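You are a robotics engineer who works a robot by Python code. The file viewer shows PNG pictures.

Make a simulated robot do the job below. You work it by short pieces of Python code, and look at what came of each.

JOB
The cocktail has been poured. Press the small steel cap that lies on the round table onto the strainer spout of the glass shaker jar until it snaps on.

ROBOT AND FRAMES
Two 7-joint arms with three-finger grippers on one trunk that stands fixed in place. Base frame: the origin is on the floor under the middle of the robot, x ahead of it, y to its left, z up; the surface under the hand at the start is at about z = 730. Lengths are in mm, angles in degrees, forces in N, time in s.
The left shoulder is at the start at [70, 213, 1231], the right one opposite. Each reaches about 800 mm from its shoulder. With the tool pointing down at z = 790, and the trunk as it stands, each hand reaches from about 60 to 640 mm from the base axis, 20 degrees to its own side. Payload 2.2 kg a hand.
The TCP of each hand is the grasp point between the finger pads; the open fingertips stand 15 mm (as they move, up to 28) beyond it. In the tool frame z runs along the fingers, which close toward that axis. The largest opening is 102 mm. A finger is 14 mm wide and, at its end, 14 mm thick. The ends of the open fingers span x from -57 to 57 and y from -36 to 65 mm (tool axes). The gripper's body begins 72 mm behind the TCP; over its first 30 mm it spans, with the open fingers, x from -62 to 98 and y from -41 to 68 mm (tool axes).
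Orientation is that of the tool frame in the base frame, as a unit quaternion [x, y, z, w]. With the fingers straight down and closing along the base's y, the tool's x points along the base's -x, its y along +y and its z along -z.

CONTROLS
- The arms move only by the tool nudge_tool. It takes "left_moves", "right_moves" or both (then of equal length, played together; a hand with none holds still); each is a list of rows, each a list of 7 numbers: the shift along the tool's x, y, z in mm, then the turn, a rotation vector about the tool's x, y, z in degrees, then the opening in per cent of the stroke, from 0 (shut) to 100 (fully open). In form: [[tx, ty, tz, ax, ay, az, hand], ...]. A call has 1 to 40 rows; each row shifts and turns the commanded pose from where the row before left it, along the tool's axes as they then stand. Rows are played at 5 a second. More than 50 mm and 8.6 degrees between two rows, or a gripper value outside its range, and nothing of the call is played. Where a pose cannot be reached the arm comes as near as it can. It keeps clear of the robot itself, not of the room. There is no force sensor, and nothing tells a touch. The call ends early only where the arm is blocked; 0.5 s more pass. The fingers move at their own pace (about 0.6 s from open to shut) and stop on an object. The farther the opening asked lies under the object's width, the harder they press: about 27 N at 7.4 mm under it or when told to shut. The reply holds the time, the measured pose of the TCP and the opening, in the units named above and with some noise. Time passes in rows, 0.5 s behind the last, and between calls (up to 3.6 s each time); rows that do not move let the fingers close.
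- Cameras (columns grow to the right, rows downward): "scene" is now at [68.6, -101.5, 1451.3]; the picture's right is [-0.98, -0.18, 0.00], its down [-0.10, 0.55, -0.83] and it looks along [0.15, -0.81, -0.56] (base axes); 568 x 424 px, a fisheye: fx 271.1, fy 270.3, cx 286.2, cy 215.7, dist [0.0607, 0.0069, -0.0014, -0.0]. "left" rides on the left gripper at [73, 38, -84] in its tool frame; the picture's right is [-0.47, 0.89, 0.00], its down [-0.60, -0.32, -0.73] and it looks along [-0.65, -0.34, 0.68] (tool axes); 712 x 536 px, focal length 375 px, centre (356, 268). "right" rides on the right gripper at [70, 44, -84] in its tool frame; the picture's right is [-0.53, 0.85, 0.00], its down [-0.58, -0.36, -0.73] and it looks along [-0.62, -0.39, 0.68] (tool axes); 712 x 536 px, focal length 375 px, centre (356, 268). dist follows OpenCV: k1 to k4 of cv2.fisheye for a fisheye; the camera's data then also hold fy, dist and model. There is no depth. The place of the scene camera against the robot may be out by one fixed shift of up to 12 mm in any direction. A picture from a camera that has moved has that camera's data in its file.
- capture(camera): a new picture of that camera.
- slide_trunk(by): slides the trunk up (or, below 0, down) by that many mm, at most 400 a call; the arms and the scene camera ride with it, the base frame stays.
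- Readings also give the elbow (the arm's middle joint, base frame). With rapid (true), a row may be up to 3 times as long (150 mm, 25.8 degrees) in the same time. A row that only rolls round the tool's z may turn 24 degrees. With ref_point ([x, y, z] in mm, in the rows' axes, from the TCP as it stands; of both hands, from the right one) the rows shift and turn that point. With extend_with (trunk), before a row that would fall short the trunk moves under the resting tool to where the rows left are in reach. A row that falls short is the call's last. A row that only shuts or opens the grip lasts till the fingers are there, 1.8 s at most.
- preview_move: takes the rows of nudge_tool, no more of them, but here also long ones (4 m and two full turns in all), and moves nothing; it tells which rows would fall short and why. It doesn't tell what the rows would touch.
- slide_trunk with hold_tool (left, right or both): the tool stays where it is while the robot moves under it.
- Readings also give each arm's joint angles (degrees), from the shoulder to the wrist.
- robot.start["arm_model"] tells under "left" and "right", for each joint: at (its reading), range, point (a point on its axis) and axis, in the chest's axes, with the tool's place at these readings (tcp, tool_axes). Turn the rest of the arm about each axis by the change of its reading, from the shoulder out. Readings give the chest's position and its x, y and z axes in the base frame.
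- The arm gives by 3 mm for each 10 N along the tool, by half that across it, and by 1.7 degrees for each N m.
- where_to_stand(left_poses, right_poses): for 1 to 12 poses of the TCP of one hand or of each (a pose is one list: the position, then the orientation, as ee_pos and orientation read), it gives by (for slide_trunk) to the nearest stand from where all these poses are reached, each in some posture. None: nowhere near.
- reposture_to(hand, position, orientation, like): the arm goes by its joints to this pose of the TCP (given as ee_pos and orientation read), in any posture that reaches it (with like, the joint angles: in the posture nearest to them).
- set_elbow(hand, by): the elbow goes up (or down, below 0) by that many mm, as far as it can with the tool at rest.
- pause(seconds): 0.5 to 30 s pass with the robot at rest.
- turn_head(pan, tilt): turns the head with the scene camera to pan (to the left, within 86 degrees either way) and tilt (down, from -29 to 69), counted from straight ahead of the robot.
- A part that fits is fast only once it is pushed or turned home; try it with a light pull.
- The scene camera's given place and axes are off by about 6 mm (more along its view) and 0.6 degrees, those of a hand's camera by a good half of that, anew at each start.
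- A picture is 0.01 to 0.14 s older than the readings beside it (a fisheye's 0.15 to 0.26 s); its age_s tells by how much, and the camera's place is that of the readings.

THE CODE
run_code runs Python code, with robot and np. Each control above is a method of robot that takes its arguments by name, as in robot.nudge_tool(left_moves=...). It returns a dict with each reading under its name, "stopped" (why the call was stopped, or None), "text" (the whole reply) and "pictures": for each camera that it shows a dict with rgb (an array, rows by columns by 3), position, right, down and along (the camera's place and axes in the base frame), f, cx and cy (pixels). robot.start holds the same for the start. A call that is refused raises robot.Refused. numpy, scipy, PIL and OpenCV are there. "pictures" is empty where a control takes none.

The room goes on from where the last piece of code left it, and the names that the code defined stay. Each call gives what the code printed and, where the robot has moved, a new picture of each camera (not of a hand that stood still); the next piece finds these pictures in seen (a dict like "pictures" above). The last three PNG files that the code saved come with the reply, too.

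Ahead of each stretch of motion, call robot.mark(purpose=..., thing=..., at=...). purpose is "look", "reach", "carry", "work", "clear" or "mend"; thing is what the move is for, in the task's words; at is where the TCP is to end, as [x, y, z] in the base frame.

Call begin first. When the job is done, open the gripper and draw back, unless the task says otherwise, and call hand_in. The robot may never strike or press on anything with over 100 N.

Request:
begin()

```text
The code runs in /workdir/runs/start0.
t: 0.0
left_ee_pos: [439.3, -69.2, 1251.1]
left_orientation: [0.0, 1.0, 0.0, 0.0]
left_finger_gap: 99.9
left_joint angles: [114.3, -2.6, -77.2, 65.2, -71.6, 109.9, -106.2]
left_elbow: [343.0, 170.5, 1359.0]
right_ee_pos: [295.7, -372.0, 1151.4]
right_orientation: [0.0, 1.0, 0.0, 0.0]
right_finger_gap: 99.6
right_joint angles: [59.3, 92.4, -29.9, 128.0, -69.9, 111.9, -139.8]
right_elbow: [80.8, -515.3, 1247.1]
trunk travel left (down, up): [-769.0, 171.0]
chest position: [-0.6, -0.0, 1231.2]
chest axes: [[1.0, 0.0, 0.0], [0.0, 1.0, 0.0], [0.0, 0.0, 1.0]]
head pan, tilt: [-79.6, 34.2]
at 0 s; pictures: scene, right, left
```

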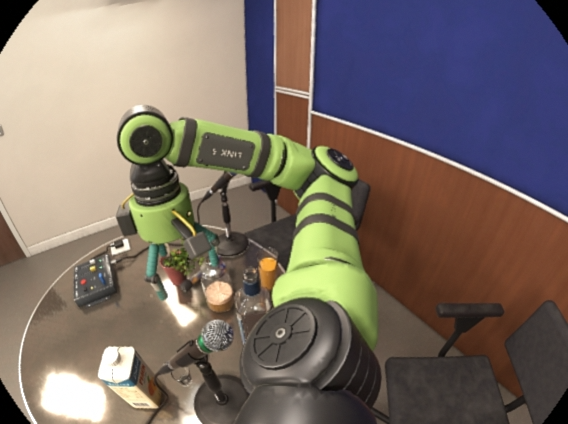

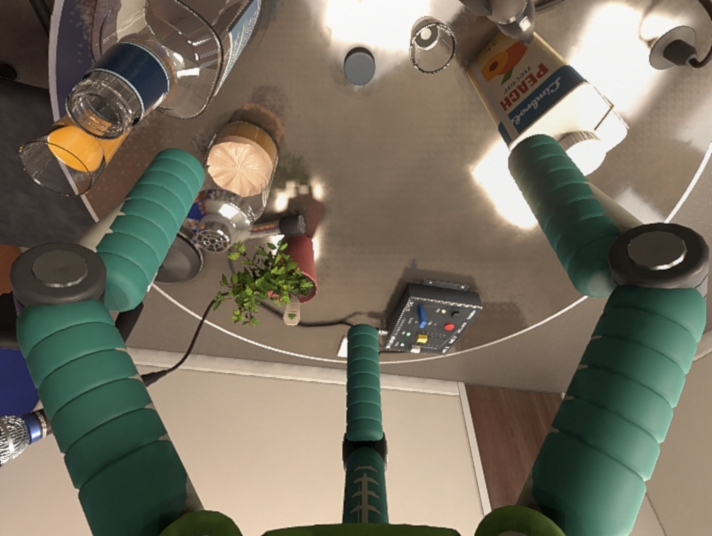

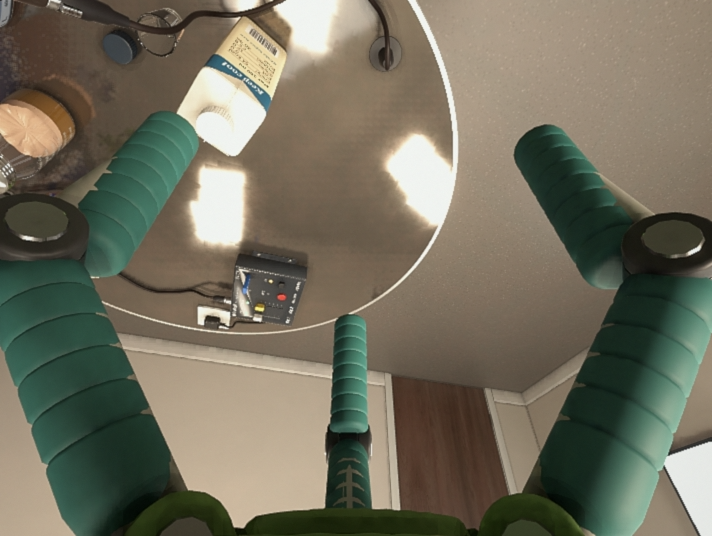

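```python
from PIL import Image
import cv2, json
print(robot.start.keys())
P=robot.start['pictures']
for k,v in P.items():
    print(k,{a:b for a,b in v.items() if a!='rgb'})
print(robot.start['arm_model'])
print(robot.start['text'])
def save(rgb,name,box=None,s=2):
    im=Image.fromarray(np.asarray(rgb).astype(np.uint8))
    if box: im=im.crop(box)
    im=im.resize((int(im.width*s),int(im.height*s)),Image.LANCZOS); im.save(name)
save(P['scene']['rgb'],'s.png',(0,170,340,424),4)
save(P['right']['rgb'],'r.png',(0,0,520,360),3)
save(P['left']['rgb'],'l.png',(0,0,400,300),3)
```

```text
dict_keys(['stopped', 'text', 't', 'left_ee_pos', 'left_orientation', 'left_finger_gap', 'left_joint angles', 'left_elbow', 'right_ee_pos', 'right_orientation', 'right_finger_gap', 'right_joint angles', 'right_elbow', 'trunk travel left (down, up)', 'chest position', 'chest axes', 'head pan, tilt', 'pictures', 'arm_model'])
scene {'position': array([  68.6, -101.5, 1451.3]), 'right': array([-0.9837, -0.1801,  0.    ]), 'down': array([-0.1012,  0.5529, -0.8271]), 'along': array([ 0.1489, -0.8136, -0.5621]), 'f': 271.1, 'cx': 286.2, 'cy': 215.7, 'fy': 270.3, 'dist': array([ 0.0607,  0.0069, -0.0014, -0.    ]), 'model': 'fisheye', 'age_s': 0.248}
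right {'position': array([ 226.6, -329.1, 1234.6]), 'right': array([5.348e-01, 8.449e-01, 3.000e-04]), 'down': array([ 0.5764, -0.3651,  0.731 ]), 'along': array([ 0.6177, -0.3909, -0.6823]), 'f': 375.3, 'cx': 356.0, 'cy': 268.0, 'age_s': 0.042}
left {'position': array([ 366.9,  -30.8, 1333.4]), 'right': array([4.639e-01, 8.859e-01, 3.000e-04]), 'down': array([ 0.6051, -0.3171,  0.7303]), 'along': array([ 0.647 , -0.3386, -0.6832]), 'f': 375.3, 'cx': 356.0, 'cy': 268.0, 'age_s': 0.045}
{'left': {'at': [114.34, -2.56, -77.16, 65.18, -71.63, 109.9, -106.24], 'range': [[-66.0, 170.0], [-23.0, 147.0], [-147.0, 147.0], [2.0, 144.0], [-164.0, 164.0], [-115.0, 115.0], [-172.0, 172.0]], 'point': [[70.0, 146.2, 0.0], [70.0, 213.3, 0.0], [152.4, 209.2, 37.3], [340.7, 171.8, 129.5], [389.5, 102.0, 168.3], [439.3, -68.9, 232.8], [439.3, -68.9, 177.8]], 'axis': [[0.0, -1.0, 0.0], [-0.4122, 0.0, 0.9111], [-0.9102, 0.0446, -0.4118], [0.3929, -0.222, -0.8924], [-0.263, 0.9028, -0.3404], [0.9601, 0.2796, 0.0], [0.0, 0.0, 1.0]], 'slides': [False, False, False, False, False, False, False], 'tcp': [439.3, -68.9, 19.3], 'tool_axes': [[-1.0, 0.0001, 0.0], [0.0001, 1.0, 0.0], [0.0, 0.0, -1.0]]}, 'right': {'at': [59.26, 92.43, -29.87, 128.0, -69.86, 111.93, -139.83], 'range': [[-66.0, 170.0], [-23.0, 147.0], [-147.0, 147.0], [2.0, 144.0], [-164.0, 164.0], [-115.0, 115.0], [-172.0, 172.0]], 'point': [[70.0, -146.2, 0.0], [70.0, -213.3, 0.0], [66.7, -303.7, 2.0], [84.0, -515.2, 20.6], [161.8, -484.9, 63.1], [295.9, -371.6, 133.8], [295.9, -371.6, 78.8]], 'axis': [[0.0, -1.0, 0.0], [-0.5111, 0.0, -0.8595], [-0.0364, -0.9991, 0.0216], [-0.4901, 0.0367, 0.8709], [0.7087, 0.5985, 0.3736], [-0.6452, 0.764, 0.0001], [0.0, 0.0001, -1.0]], 'slides': [False, False, False, False, False, False, False], 'tcp':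 [295.9, -371.6, -79.7], 'tool_axes': [[-1.0, -0.0002, 0.0], [-0.0002, 1.0, 0.0001], [0.0, 0.0001, -1.0]]}}
t: 0.0
left_ee_pos: [439.3, -69.2, 1251.1]
left_orientation: [0.0, 1.0, 0.0, 0.0]
left_finger_gap: 99.9
left_joint angles: [114.3, -2.6, -77.2, 65.2, -71.6, 109.9, -106.2]
left_elbow: [343.0, 170.5, 1359.0]
right_ee_pos: [295.7, -372.0, 1151.4]
right_orientation: [0.0, 1.0, 0.0, 0.0]
right_finger_gap: 99.6
right_joint angles: [59.3, 92.4, -29.9, 128.0, -69.9, 111.9, -139.8]
right_elbow: [80.8, -515.3, 1247.1]
trunk travel left (down, up): [-769.0, 171.0]
chest position: [-0.6, -0.0, 1231.2]
chest axes: [[1.0, 0.0, 0.0], [0.0, 1.0, 0.0], [0.0, 0.0, 1.0]]
head pan, tilt: [-79.6, 34.2]
at 0 s; pictures: s.png, r.png, l.png
```

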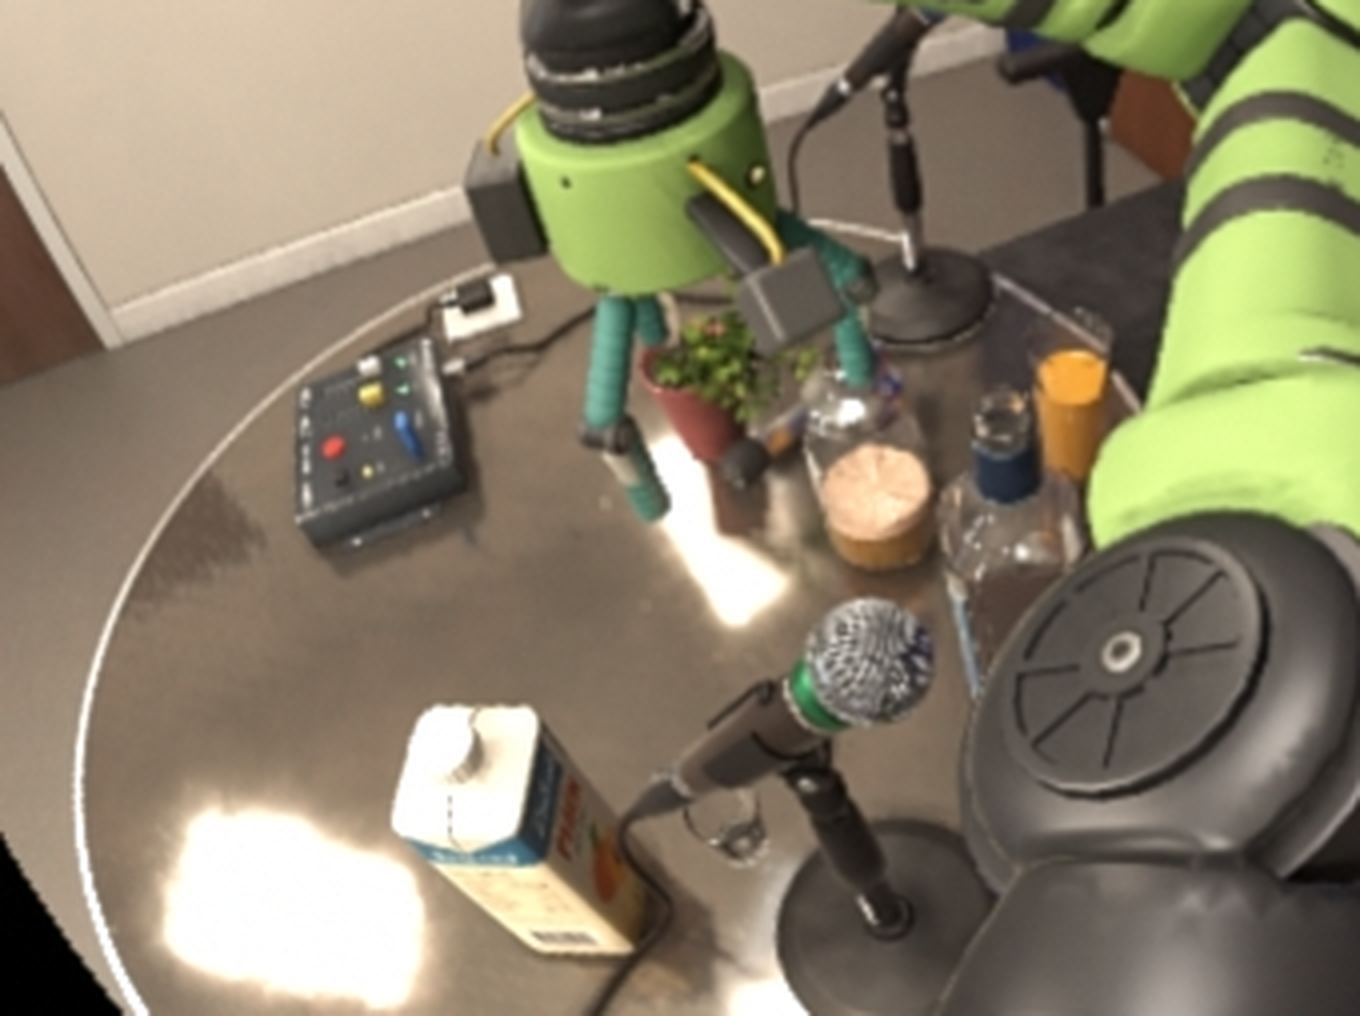

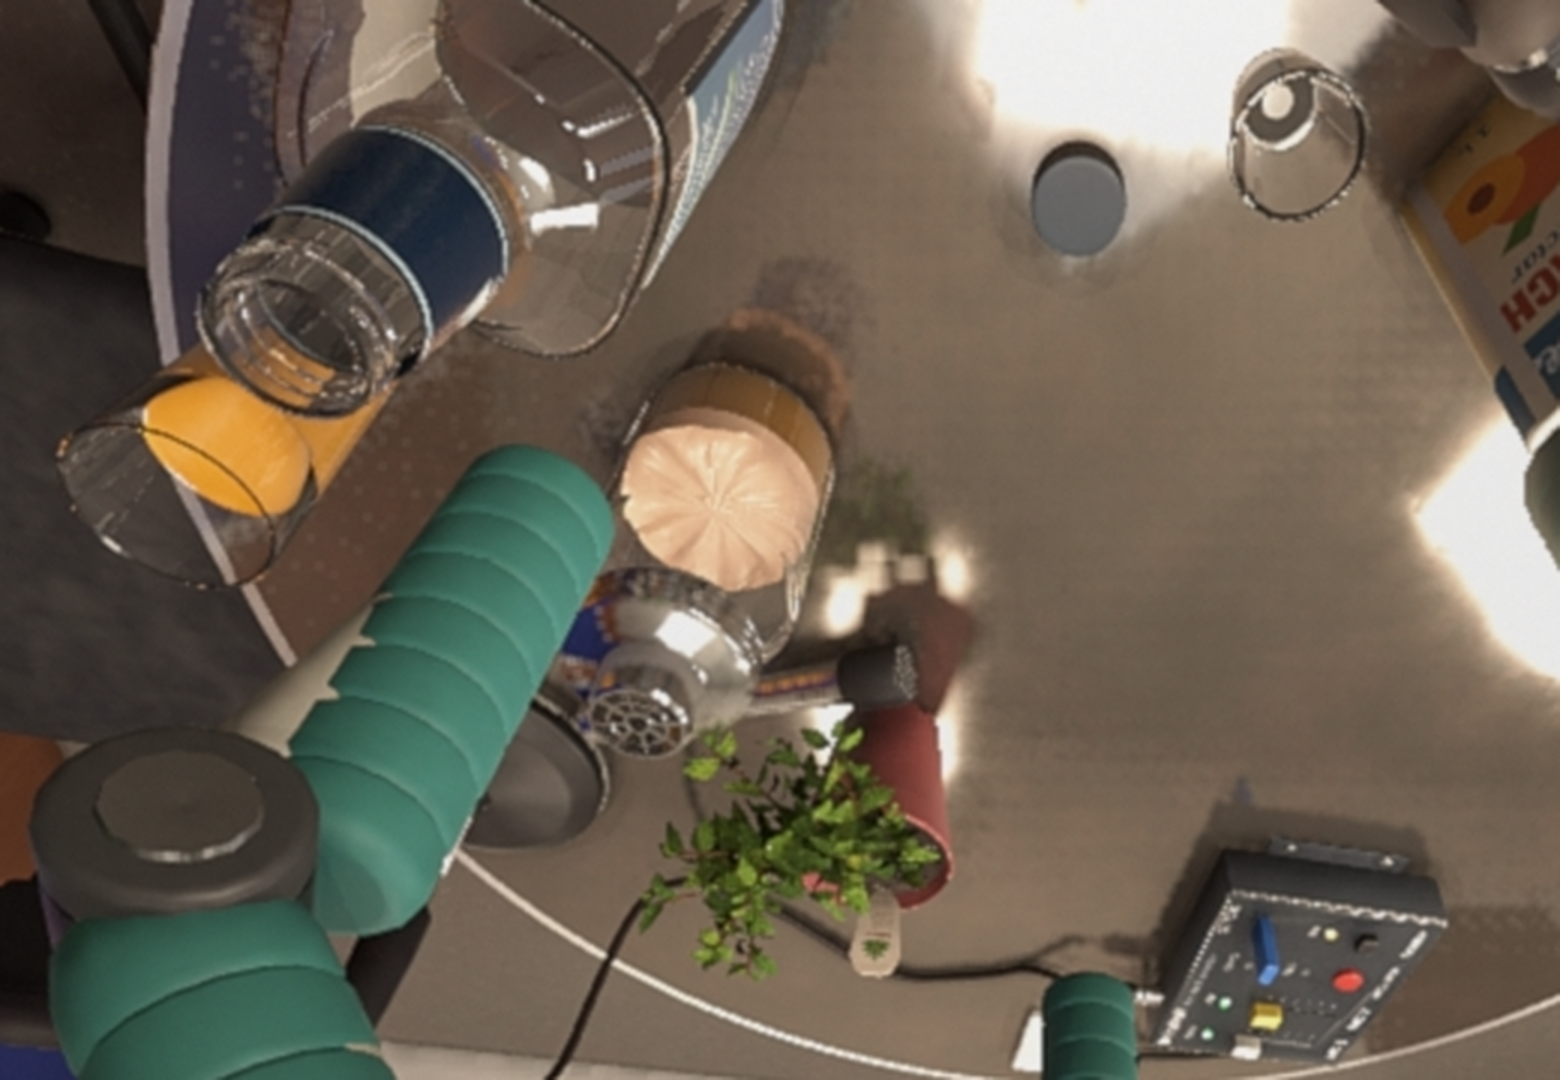

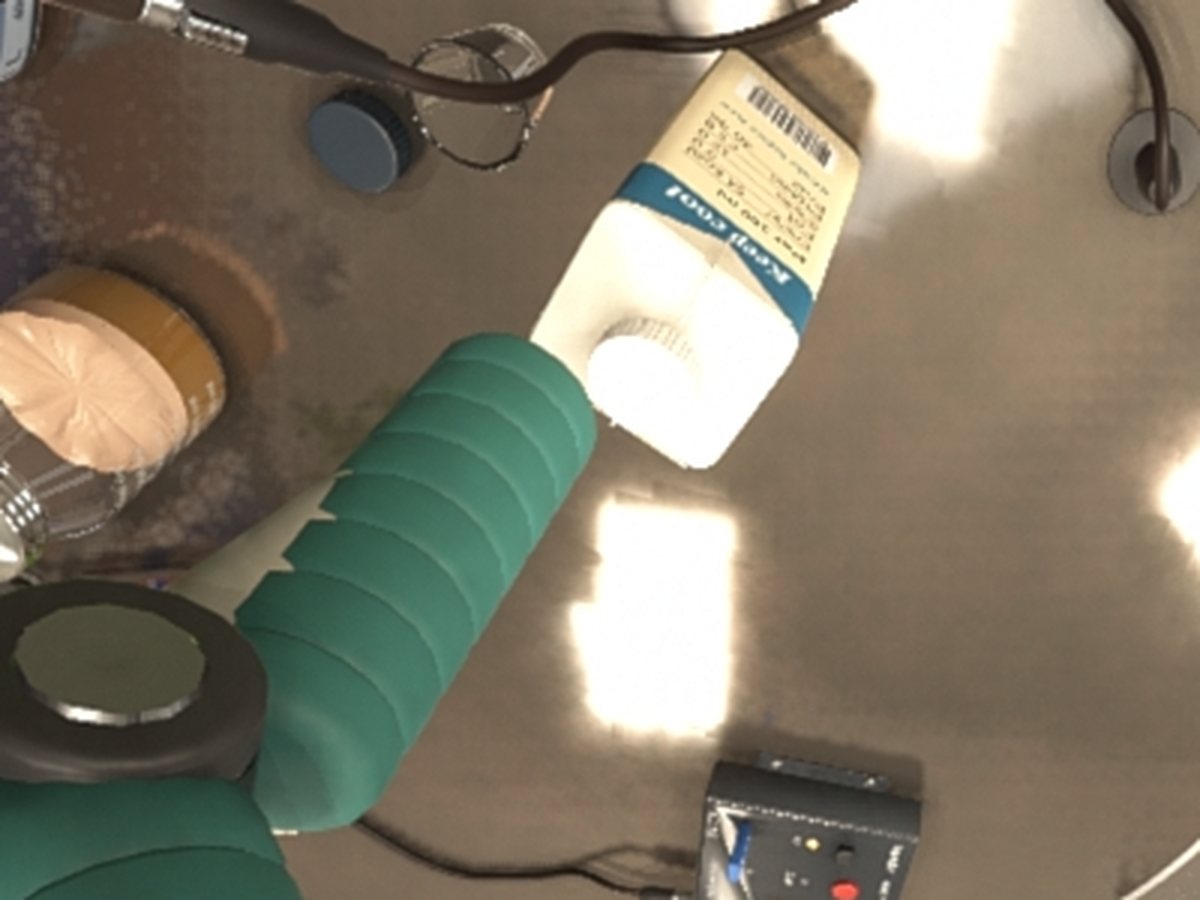

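```python
from scipy.spatial.transform import Rotation as Rot
def ray(c,u,v):
    if c.get('model')=='fisheye':
        K=np.array([[c['f'],0,c['cx']],[0,c['fy'],c['cy']],[0,0,1.]])
        p=cv2.fisheye.undistortPoints(np.array([[[u,v]]],float),K,np.array(c['dist'],float))[0,0]
        x,y=p
    else:
        x=(u-c['cx'])/c['f'];y=(v-c['cy'])/c['f']
    d=x*np.array(c['right'])+y*np.array(c['down'])+np.array(c['along'])
    return np.array(c['position'],float),d/np.linalg.norm(d)
def proj(c,p):
    q=np.array(p,float)-np.array(c['position'])
    X=np.stack([q@np.array(c['right']),q@np.array(c['down']),q@np.array(c['along'])],-1)
    if c.get('model')=='fisheye':
        x=X[...,0]/X[...,2];y=X[...,1]/X[...,2];r=np.hypot(x,y)+1e-12;th=np.arctan(r);k=c['dist']
        td=th*(1+k[0]*th**2+k[1]*th**4+k[2]*th**6+k[3]*th**8)
        return np.stack([c['cx']+c['f']*x*td/r,c['cy']+c['fy']*y*td/r],-1)
    return np.stack([c['cx']+c['f']*X[...,0]/X[...,2],c['cy']+c['f']*X[...,1]/X[...,2]],-1)
def onz(c,u,v,z):
    o,d=ray(c,u,v);return o+d*(z-o[2])/d[2]
def tri(*obs):
    A=np.zeros((3,3));b=np.zeros(3);rs=[]
    for c,u,v in obs:
        o,d=ray(c,u,v);M=np.eye(3)-np.outer(d,d);A+=M;b+=M@o;rs.append((o,M))
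    p=np.linalg.solve(A,b)
    return p.round(1),[round(float(np.linalg.norm(M@(p-o))),1) for o,M in rs]
S,R_,L=P['scene'],P['right'],P['left']
print('blue cap top',tri((R_,1079/3,205/3),(L,353/3,146/3)))
print('shot glass top',tri((R_,1298/3,143/3),(L,472/3,103/3),(S,725/4,170+810/4)))
print('liquid',tri((R_,715/3,500/3),(L,82/3,390/3),(S,876/4,170+490/4)))
print('red button',tri((R_,1348/3,981/3),(L,845/3,889/3),(S,334/4,170+447/4)))
print('bottle mouth',tri((R_,305/3,325/3),(S,1002/4,170+410/4)))
print('juice',tri((R_,225/3,440/3),(S,1072/4,170+375/4)))
print('carton cap',tri((L,640/3,385/3),(S,438/4,170+740/4),(R_,585,155)))
print('muddler',tri((R_,880/3,675/3),(S,745/4,170+462/4)))
for z in [880,900,920,940]: print(onz(R_,641/3,720/3,z))
print('mic base', onz(S,888/4,170+920/4,745),onz(S,915/4,170+265/4,745))
for z in [950,1000,1050,1100]: print('mic',onz(S,868/4,170+660/4,z))
save(P['scene']['rgb'],'s.png',(130,220,300,424),7)
save(P['right']['rgb'],'r.png',(130,130,330,300),7)
```

```text
blue cap top (array([ 368.8, -413.7,  743.1]), [3.2, 3.2])
shot glass top (array([ 382.3, -326.3,  779.5]), [5.5, 3.7, 5.9])
liquid (array([ 378.5, -610.7,  780. ]), [5.4, 1.0, 5.7])
red button (array([ 915.1, -519.1,  768.1]), [5.4, 5.5, 6.0])
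bottle mouth (array([ 229.7, -522.8,  991.9]), [3.0, 3.0])
juice (array([ 239.9, -713.9,  837.8]), [4.4, 4.4])
carton cap (array([ 467.8, -251.9,  952.1]), [3.2, 5.6, 3.7])
muddler (array([ 577.9, -700. ,  654.7]), [1.2, 1.2])
[ 405.53441658 -658.26511302  880.        ]
[ 395.4422329  -639.69968082  900.        ]
[ 385.35004923 -621.13424861  920.        ]
[ 375.25786555 -602.5688164   940.        ]
mic base [ 265.53437791 -289.04485585  745.        ] [ 466.38231418 -927.88765136  745.        ]
mic [ 263.39443974 -364.68053737  950.        ]
mic [ 243.96551098 -338.43073312 1000.        ]
mic [ 224.53658222 -312.18092888 1050.        ]
mic [ 205.10765346 -285.93112463 1100.        ]
at 0 s; pictures: s.png, r.png
```

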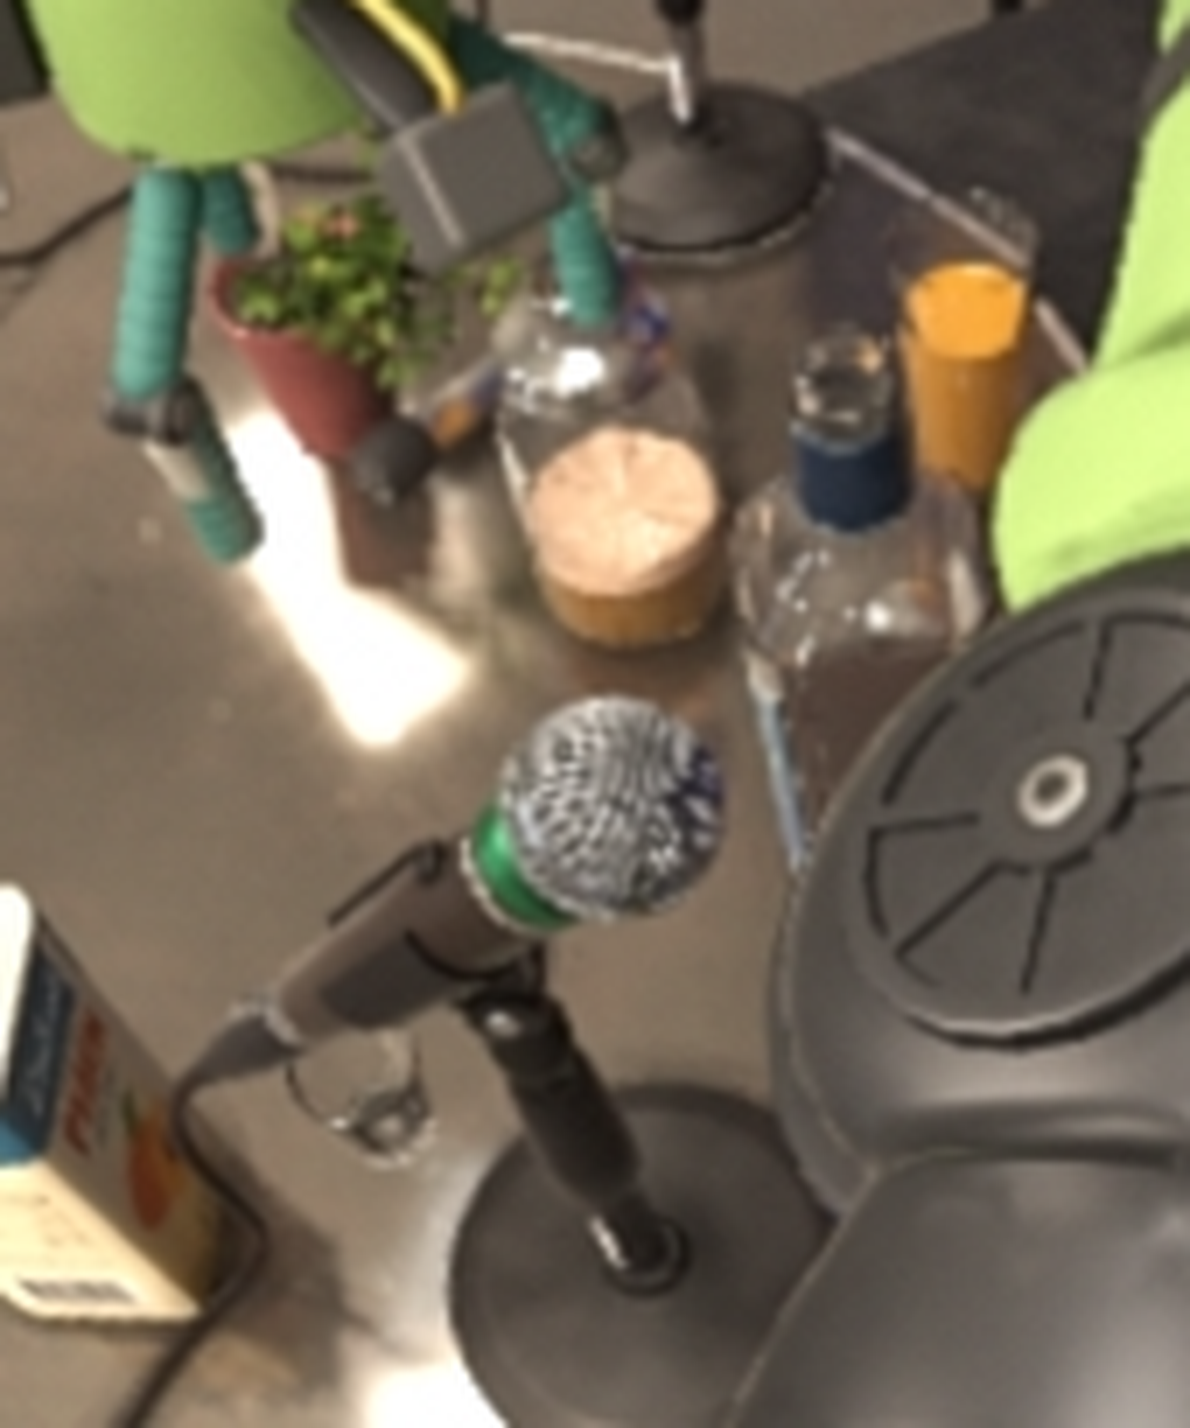

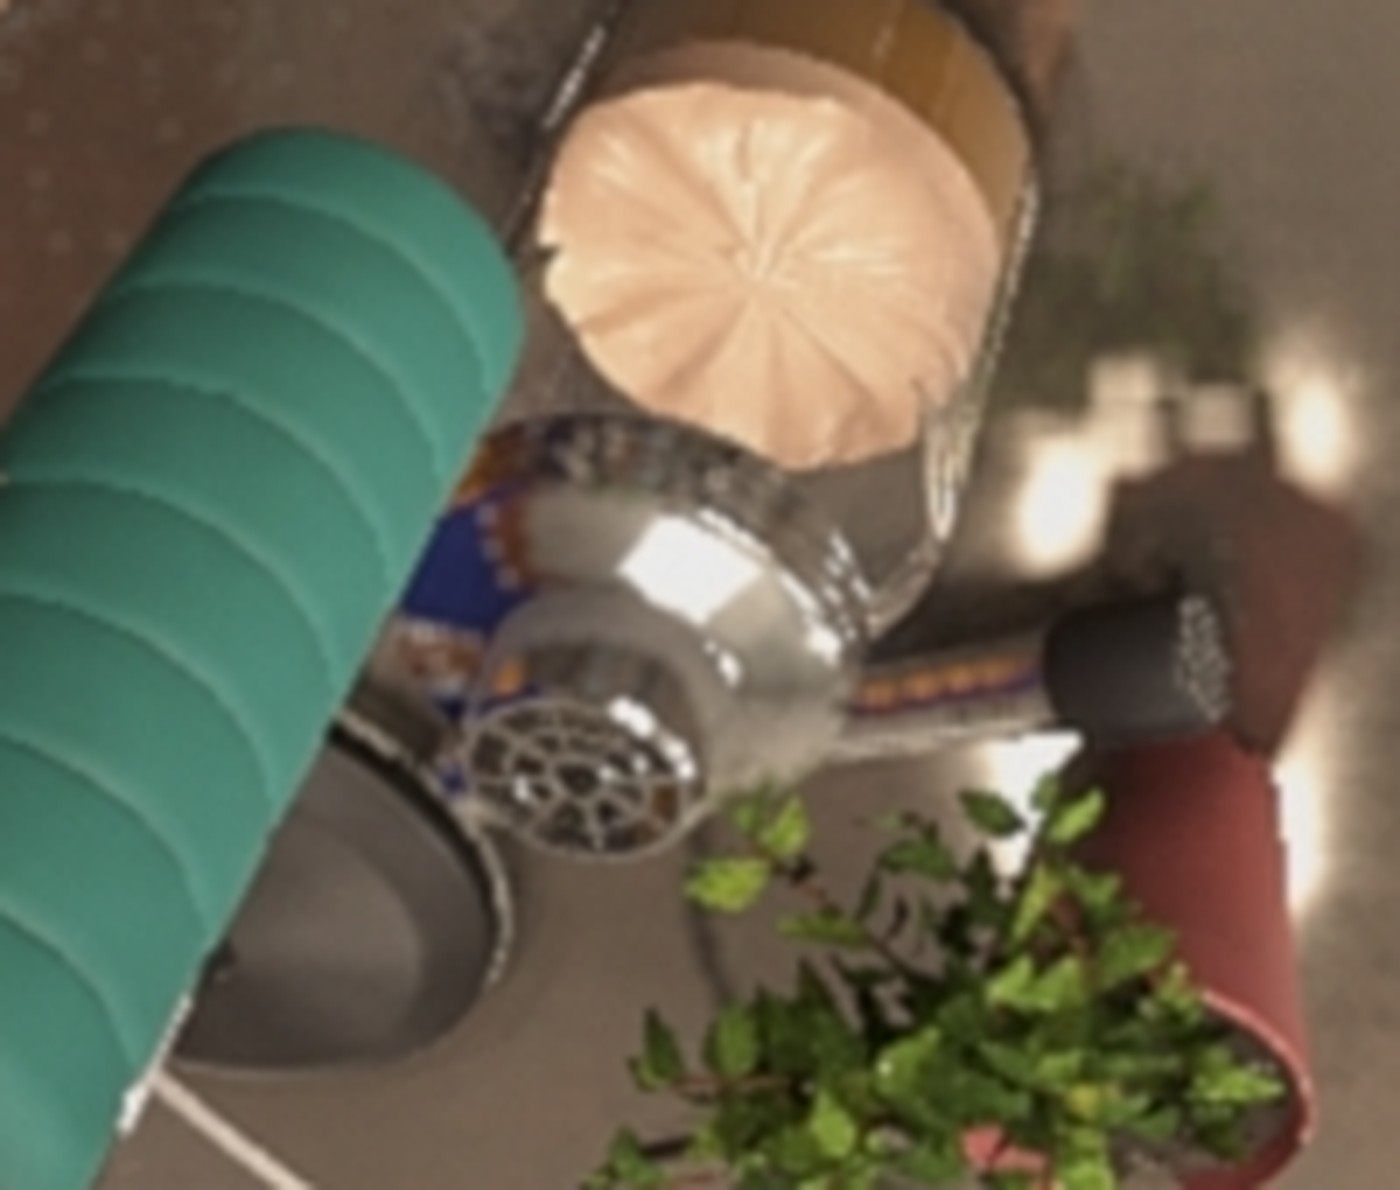

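```python
robot.mark(purpose="look",thing="small steel cap on the round table",at=[295.7,-372.0,1151.4])
r=robot.turn_head(pan=-42,tilt=52)
print(r['text'])
c=robot.capture(camera='scene')['pictures']['scene']
S2=c
print({a:b for a,b in c.items() if a!='rgb'})
save(c['rgb'],'s.png',None,2.5)
```

```text
t: 1.4
left_ee_pos: [439.3, -69.3, 1251.1]
left_orientation: [0.0, 1.0, 0.0, 0.0]
left_finger_gap: 99.9
left_joint angles: [114.3, -2.6, -77.2, 65.2, -71.6, 109.9, -106.2]
left_elbow: [343.0, 170.5, 1359.0]
right_ee_pos: [295.7, -372.0, 1151.4]
right_orientation: [0.0, 1.0, 0.0, 0.0]
right_finger_gap: 99.6
right_joint angles: [59.3, 92.4, -29.9, 128.0, -69.9, 111.9, -139.8]
right_elbow: [80.8, -515.3, 1247.1]
trunk travel left (down, up): [-769.0, 171.0]
chest position: [-0.6, -0.0, 1231.2]
chest axes: [[1.0, 0.0, 0.0], [0.0, 1.0, 0.0], [0.0, 0.0, 1.0]]
head pan, tilt: [-42.1, 51.9]
{'position': array([ 114. ,  -57.9, 1421.8]), 'right': array([-0.6709, -0.7416,  0.    ]), 'down': array([-0.5833,  0.5277, -0.6174]), 'along': array([ 0.4579, -0.4142, -0.7866]), 'f': 271.1, 'cx': 286.2, 'cy': 215.7, 'fy': 270.3, 'dist': array([ 0.0607,  0.0069, -0.0014, -0.    ]), 'model': 'fisheye', 'age_s': 0.228}
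at 1 s; pictures: scene, s.png
```

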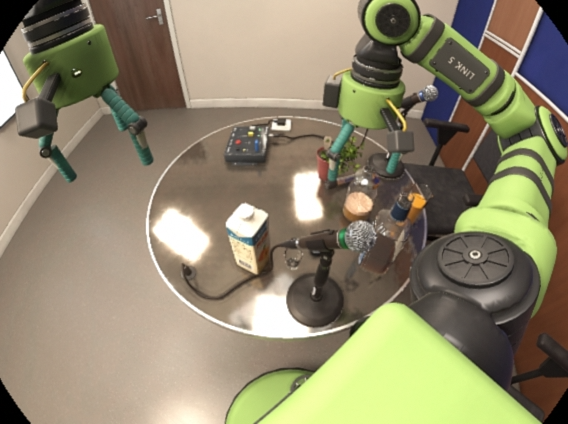

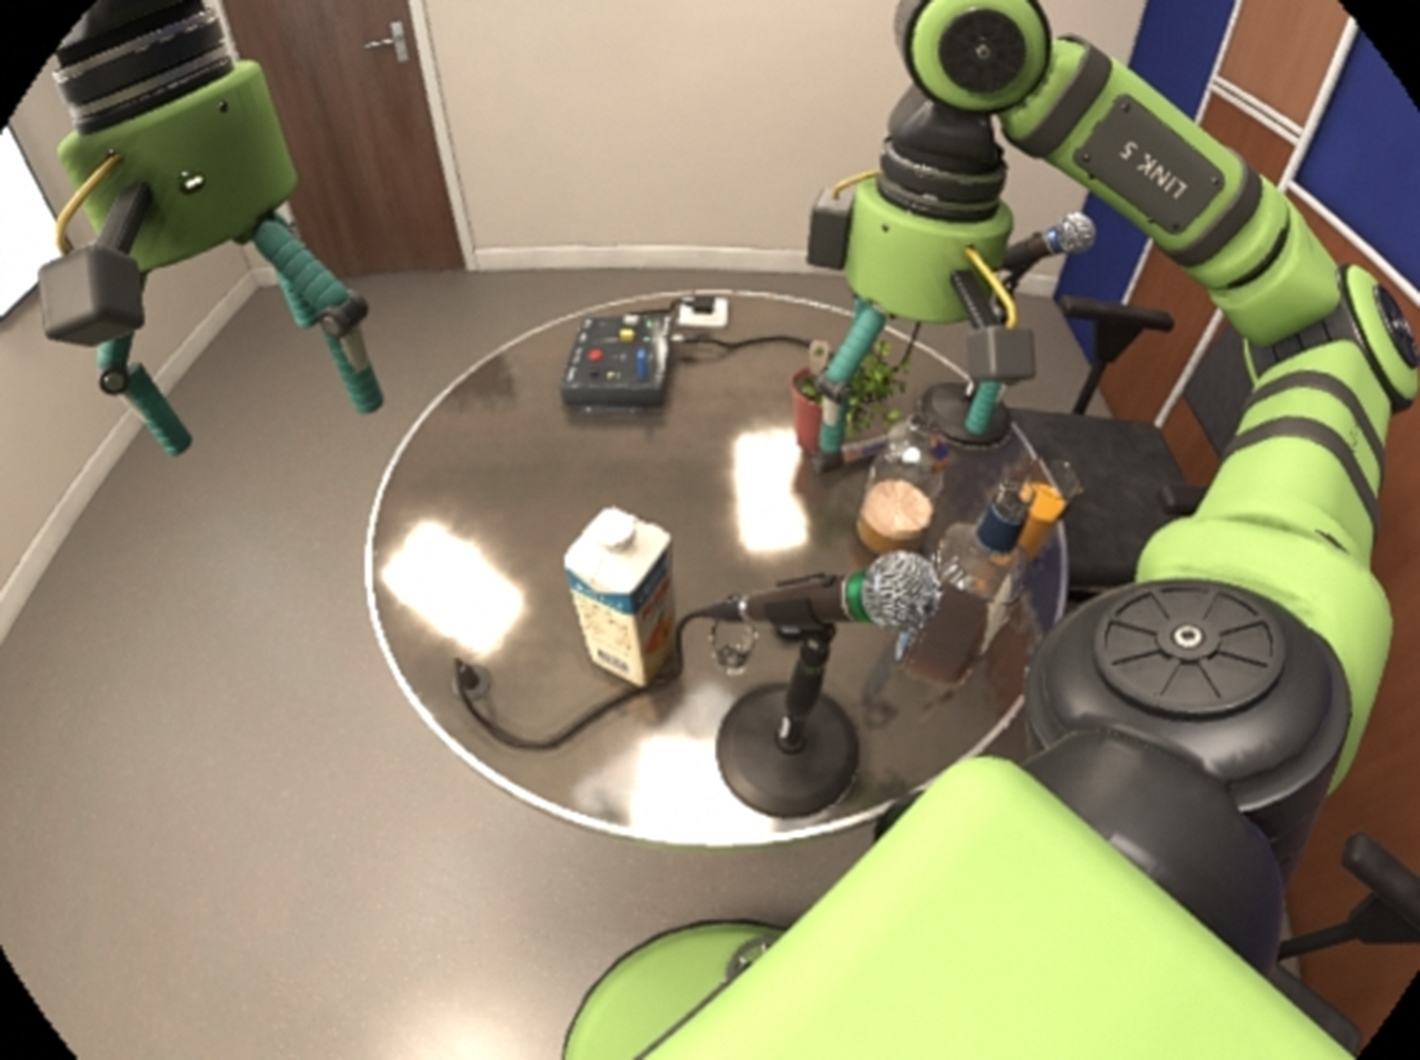

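```python
save(R_['rgb'],'r.png',(325,0,475,105),10)
save(L['rgb'],'l.png',(85,0,205,80),12)
save(S2['rgb'],'s.png',(270,150,440,300),8)
```

```text
at 1 s; pictures: r.png, l.png, s.png
```

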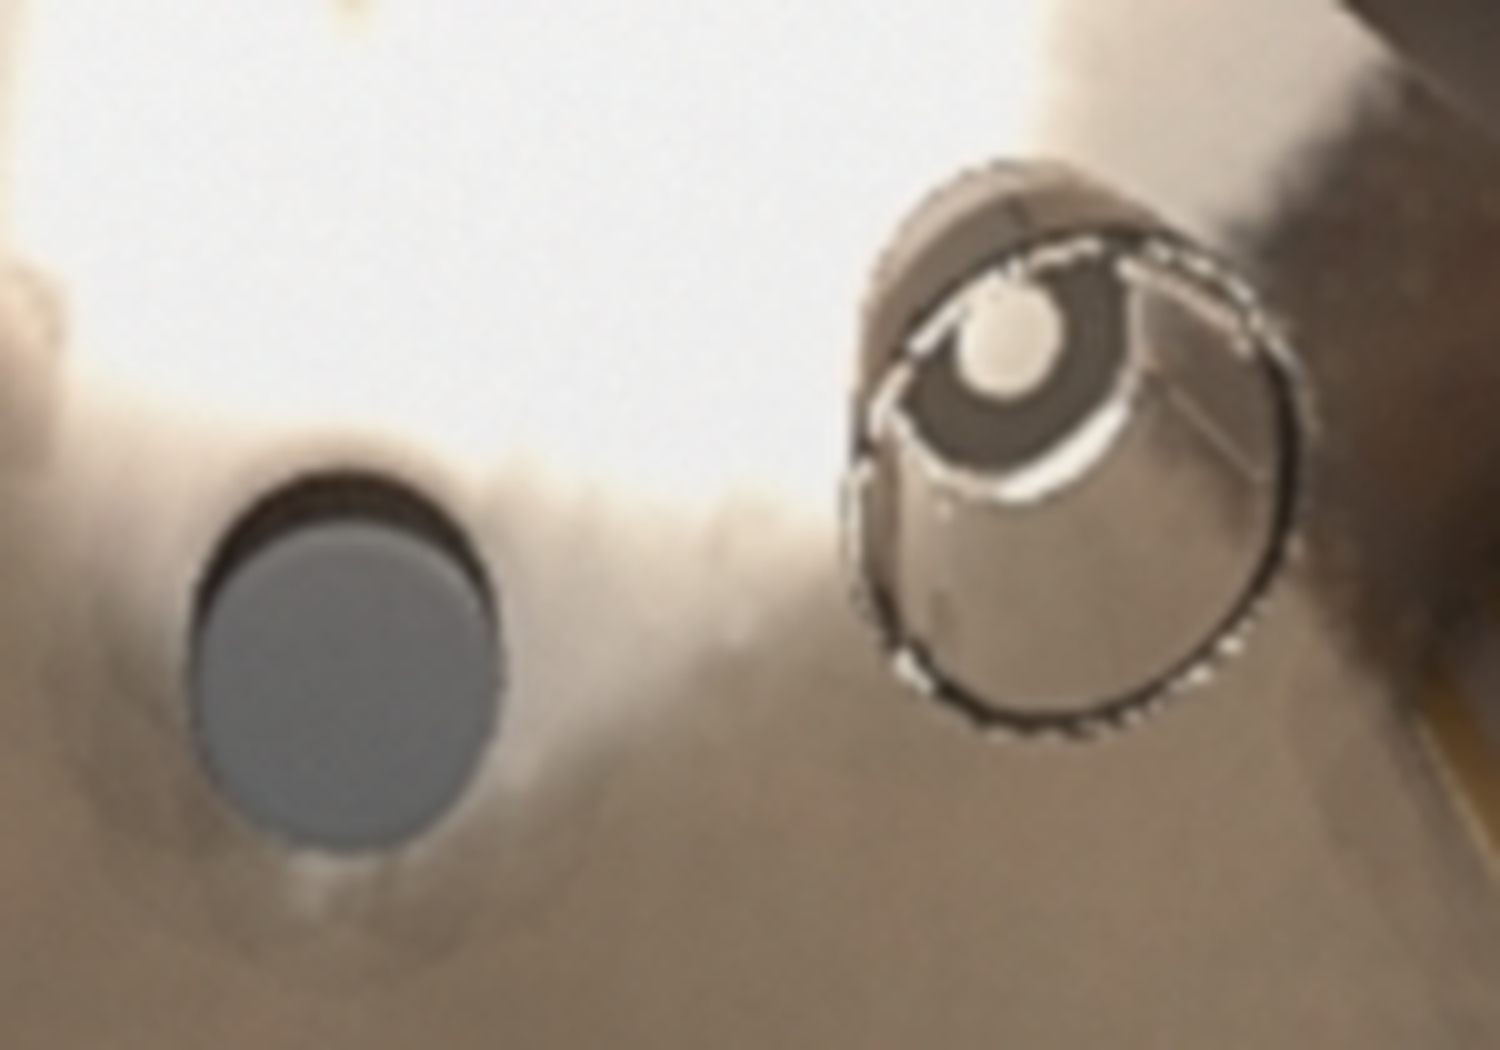

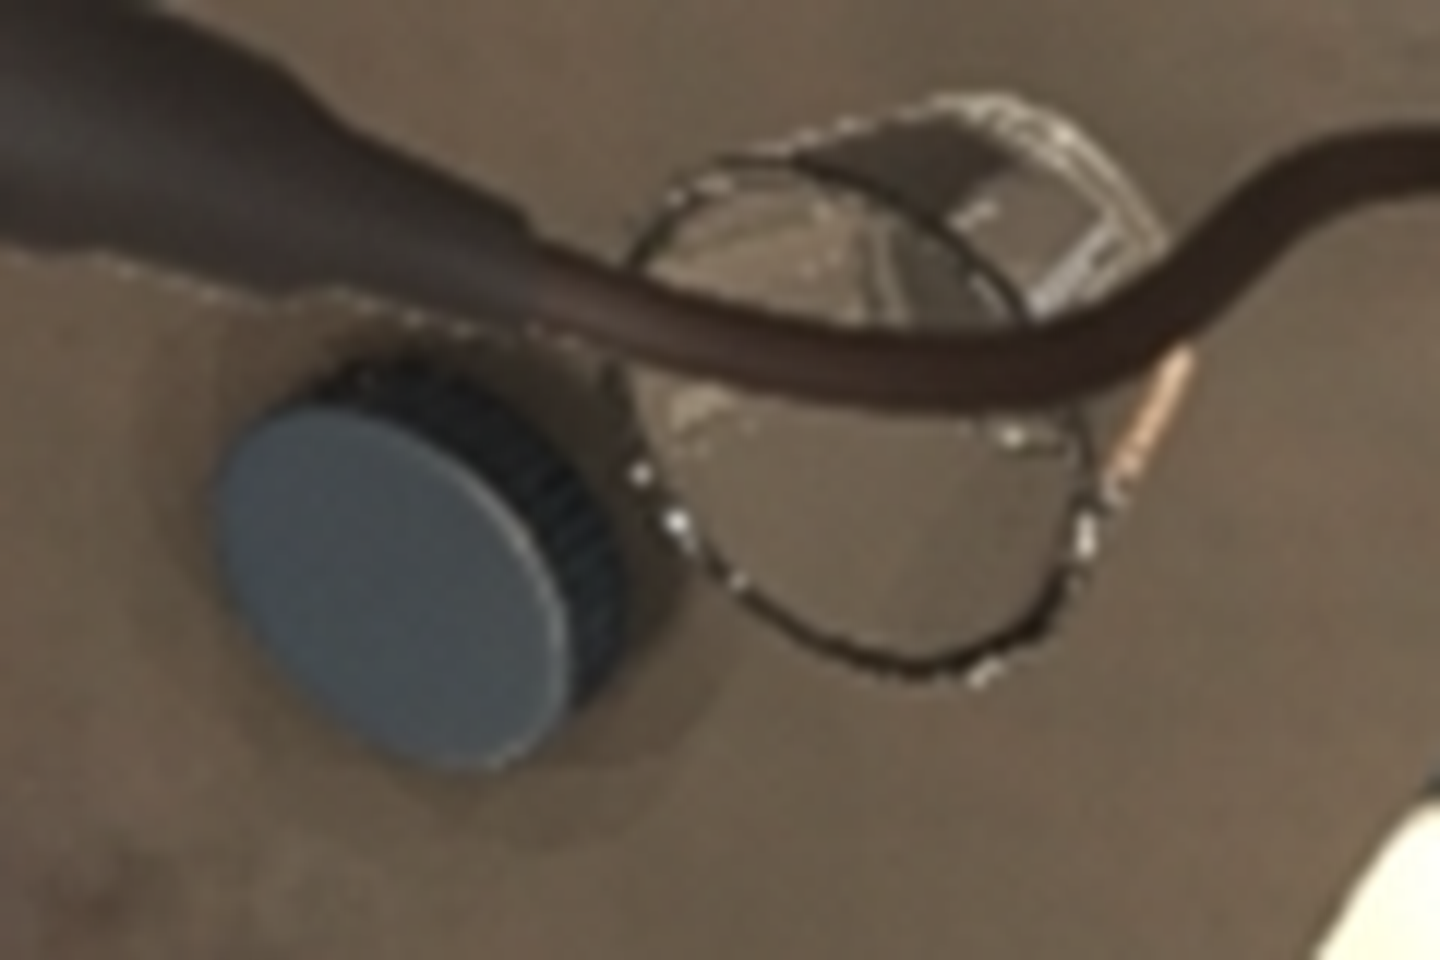

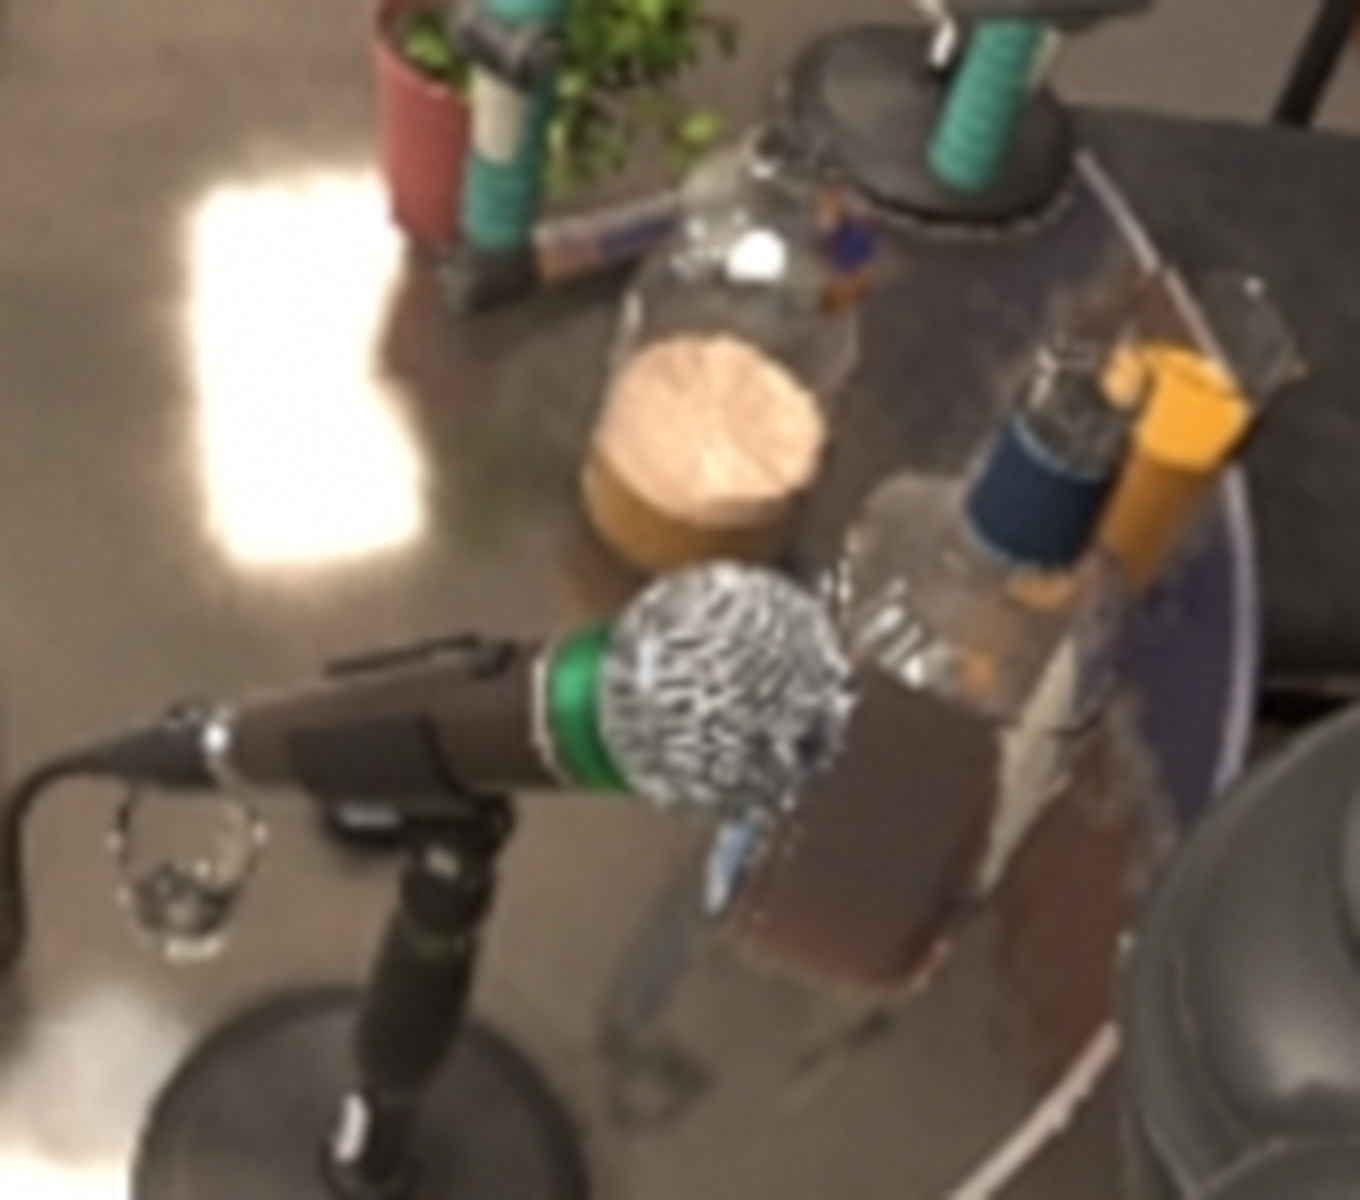

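```python
def top(c,z=730,x0=50,x1=1100,y0=-1080,y1=-20,res=1.0):
    xs=np.arange(x1,x0,-res);ys=np.arange(y1,y0,-res)
    X,Y=np.meshgrid(xs,ys,indexing='ij')
    pts=np.stack([X,Y,np.full_like(X,z)],-1)
    uv=proj(c,pts).astype(np.float32)
    im=cv2.remap(np.asarray(c['rgb']).astype(np.uint8),uv[...,0],uv[...,1],cv2.INTER_CUBIC)
    im=im.copy()
    for x in range(int(np.ceil(x0/100))*100,int(x1),100):
        i=int((x1-x)/res);cv2.line(im,(0,i),(12,i),(255,255,0),1);cv2.putText(im,str(x),(14,i+4),0,0.45,(255,255,0),1)
    for y in range(int(np.ceil(y0/100))*100,int(y1),100):
        j=int((y1-y)/res);cv2.line(im,(j,0),(j,12),(255,255,0),1);cv2.putText(im,str(y),(j-15,26),0,0.45,(255,255,0),1)
    return im
print(proj(S2,[229.7,-522.8,520]),proj(S2,[229.7,-522.8,470]))
Image.fromarray(top(S2,res=0.8)).save('a.png')
Image.fromarray(top(R_,res=0.8)).save('b.png')
Image.fromarray(top(S,res=0.8)).save('c.png')
```

```text
[359.28471116 282.24330164] [356.30665072 287.60902278]
at 1 s; pictures: a.png, b.png, c.png
```

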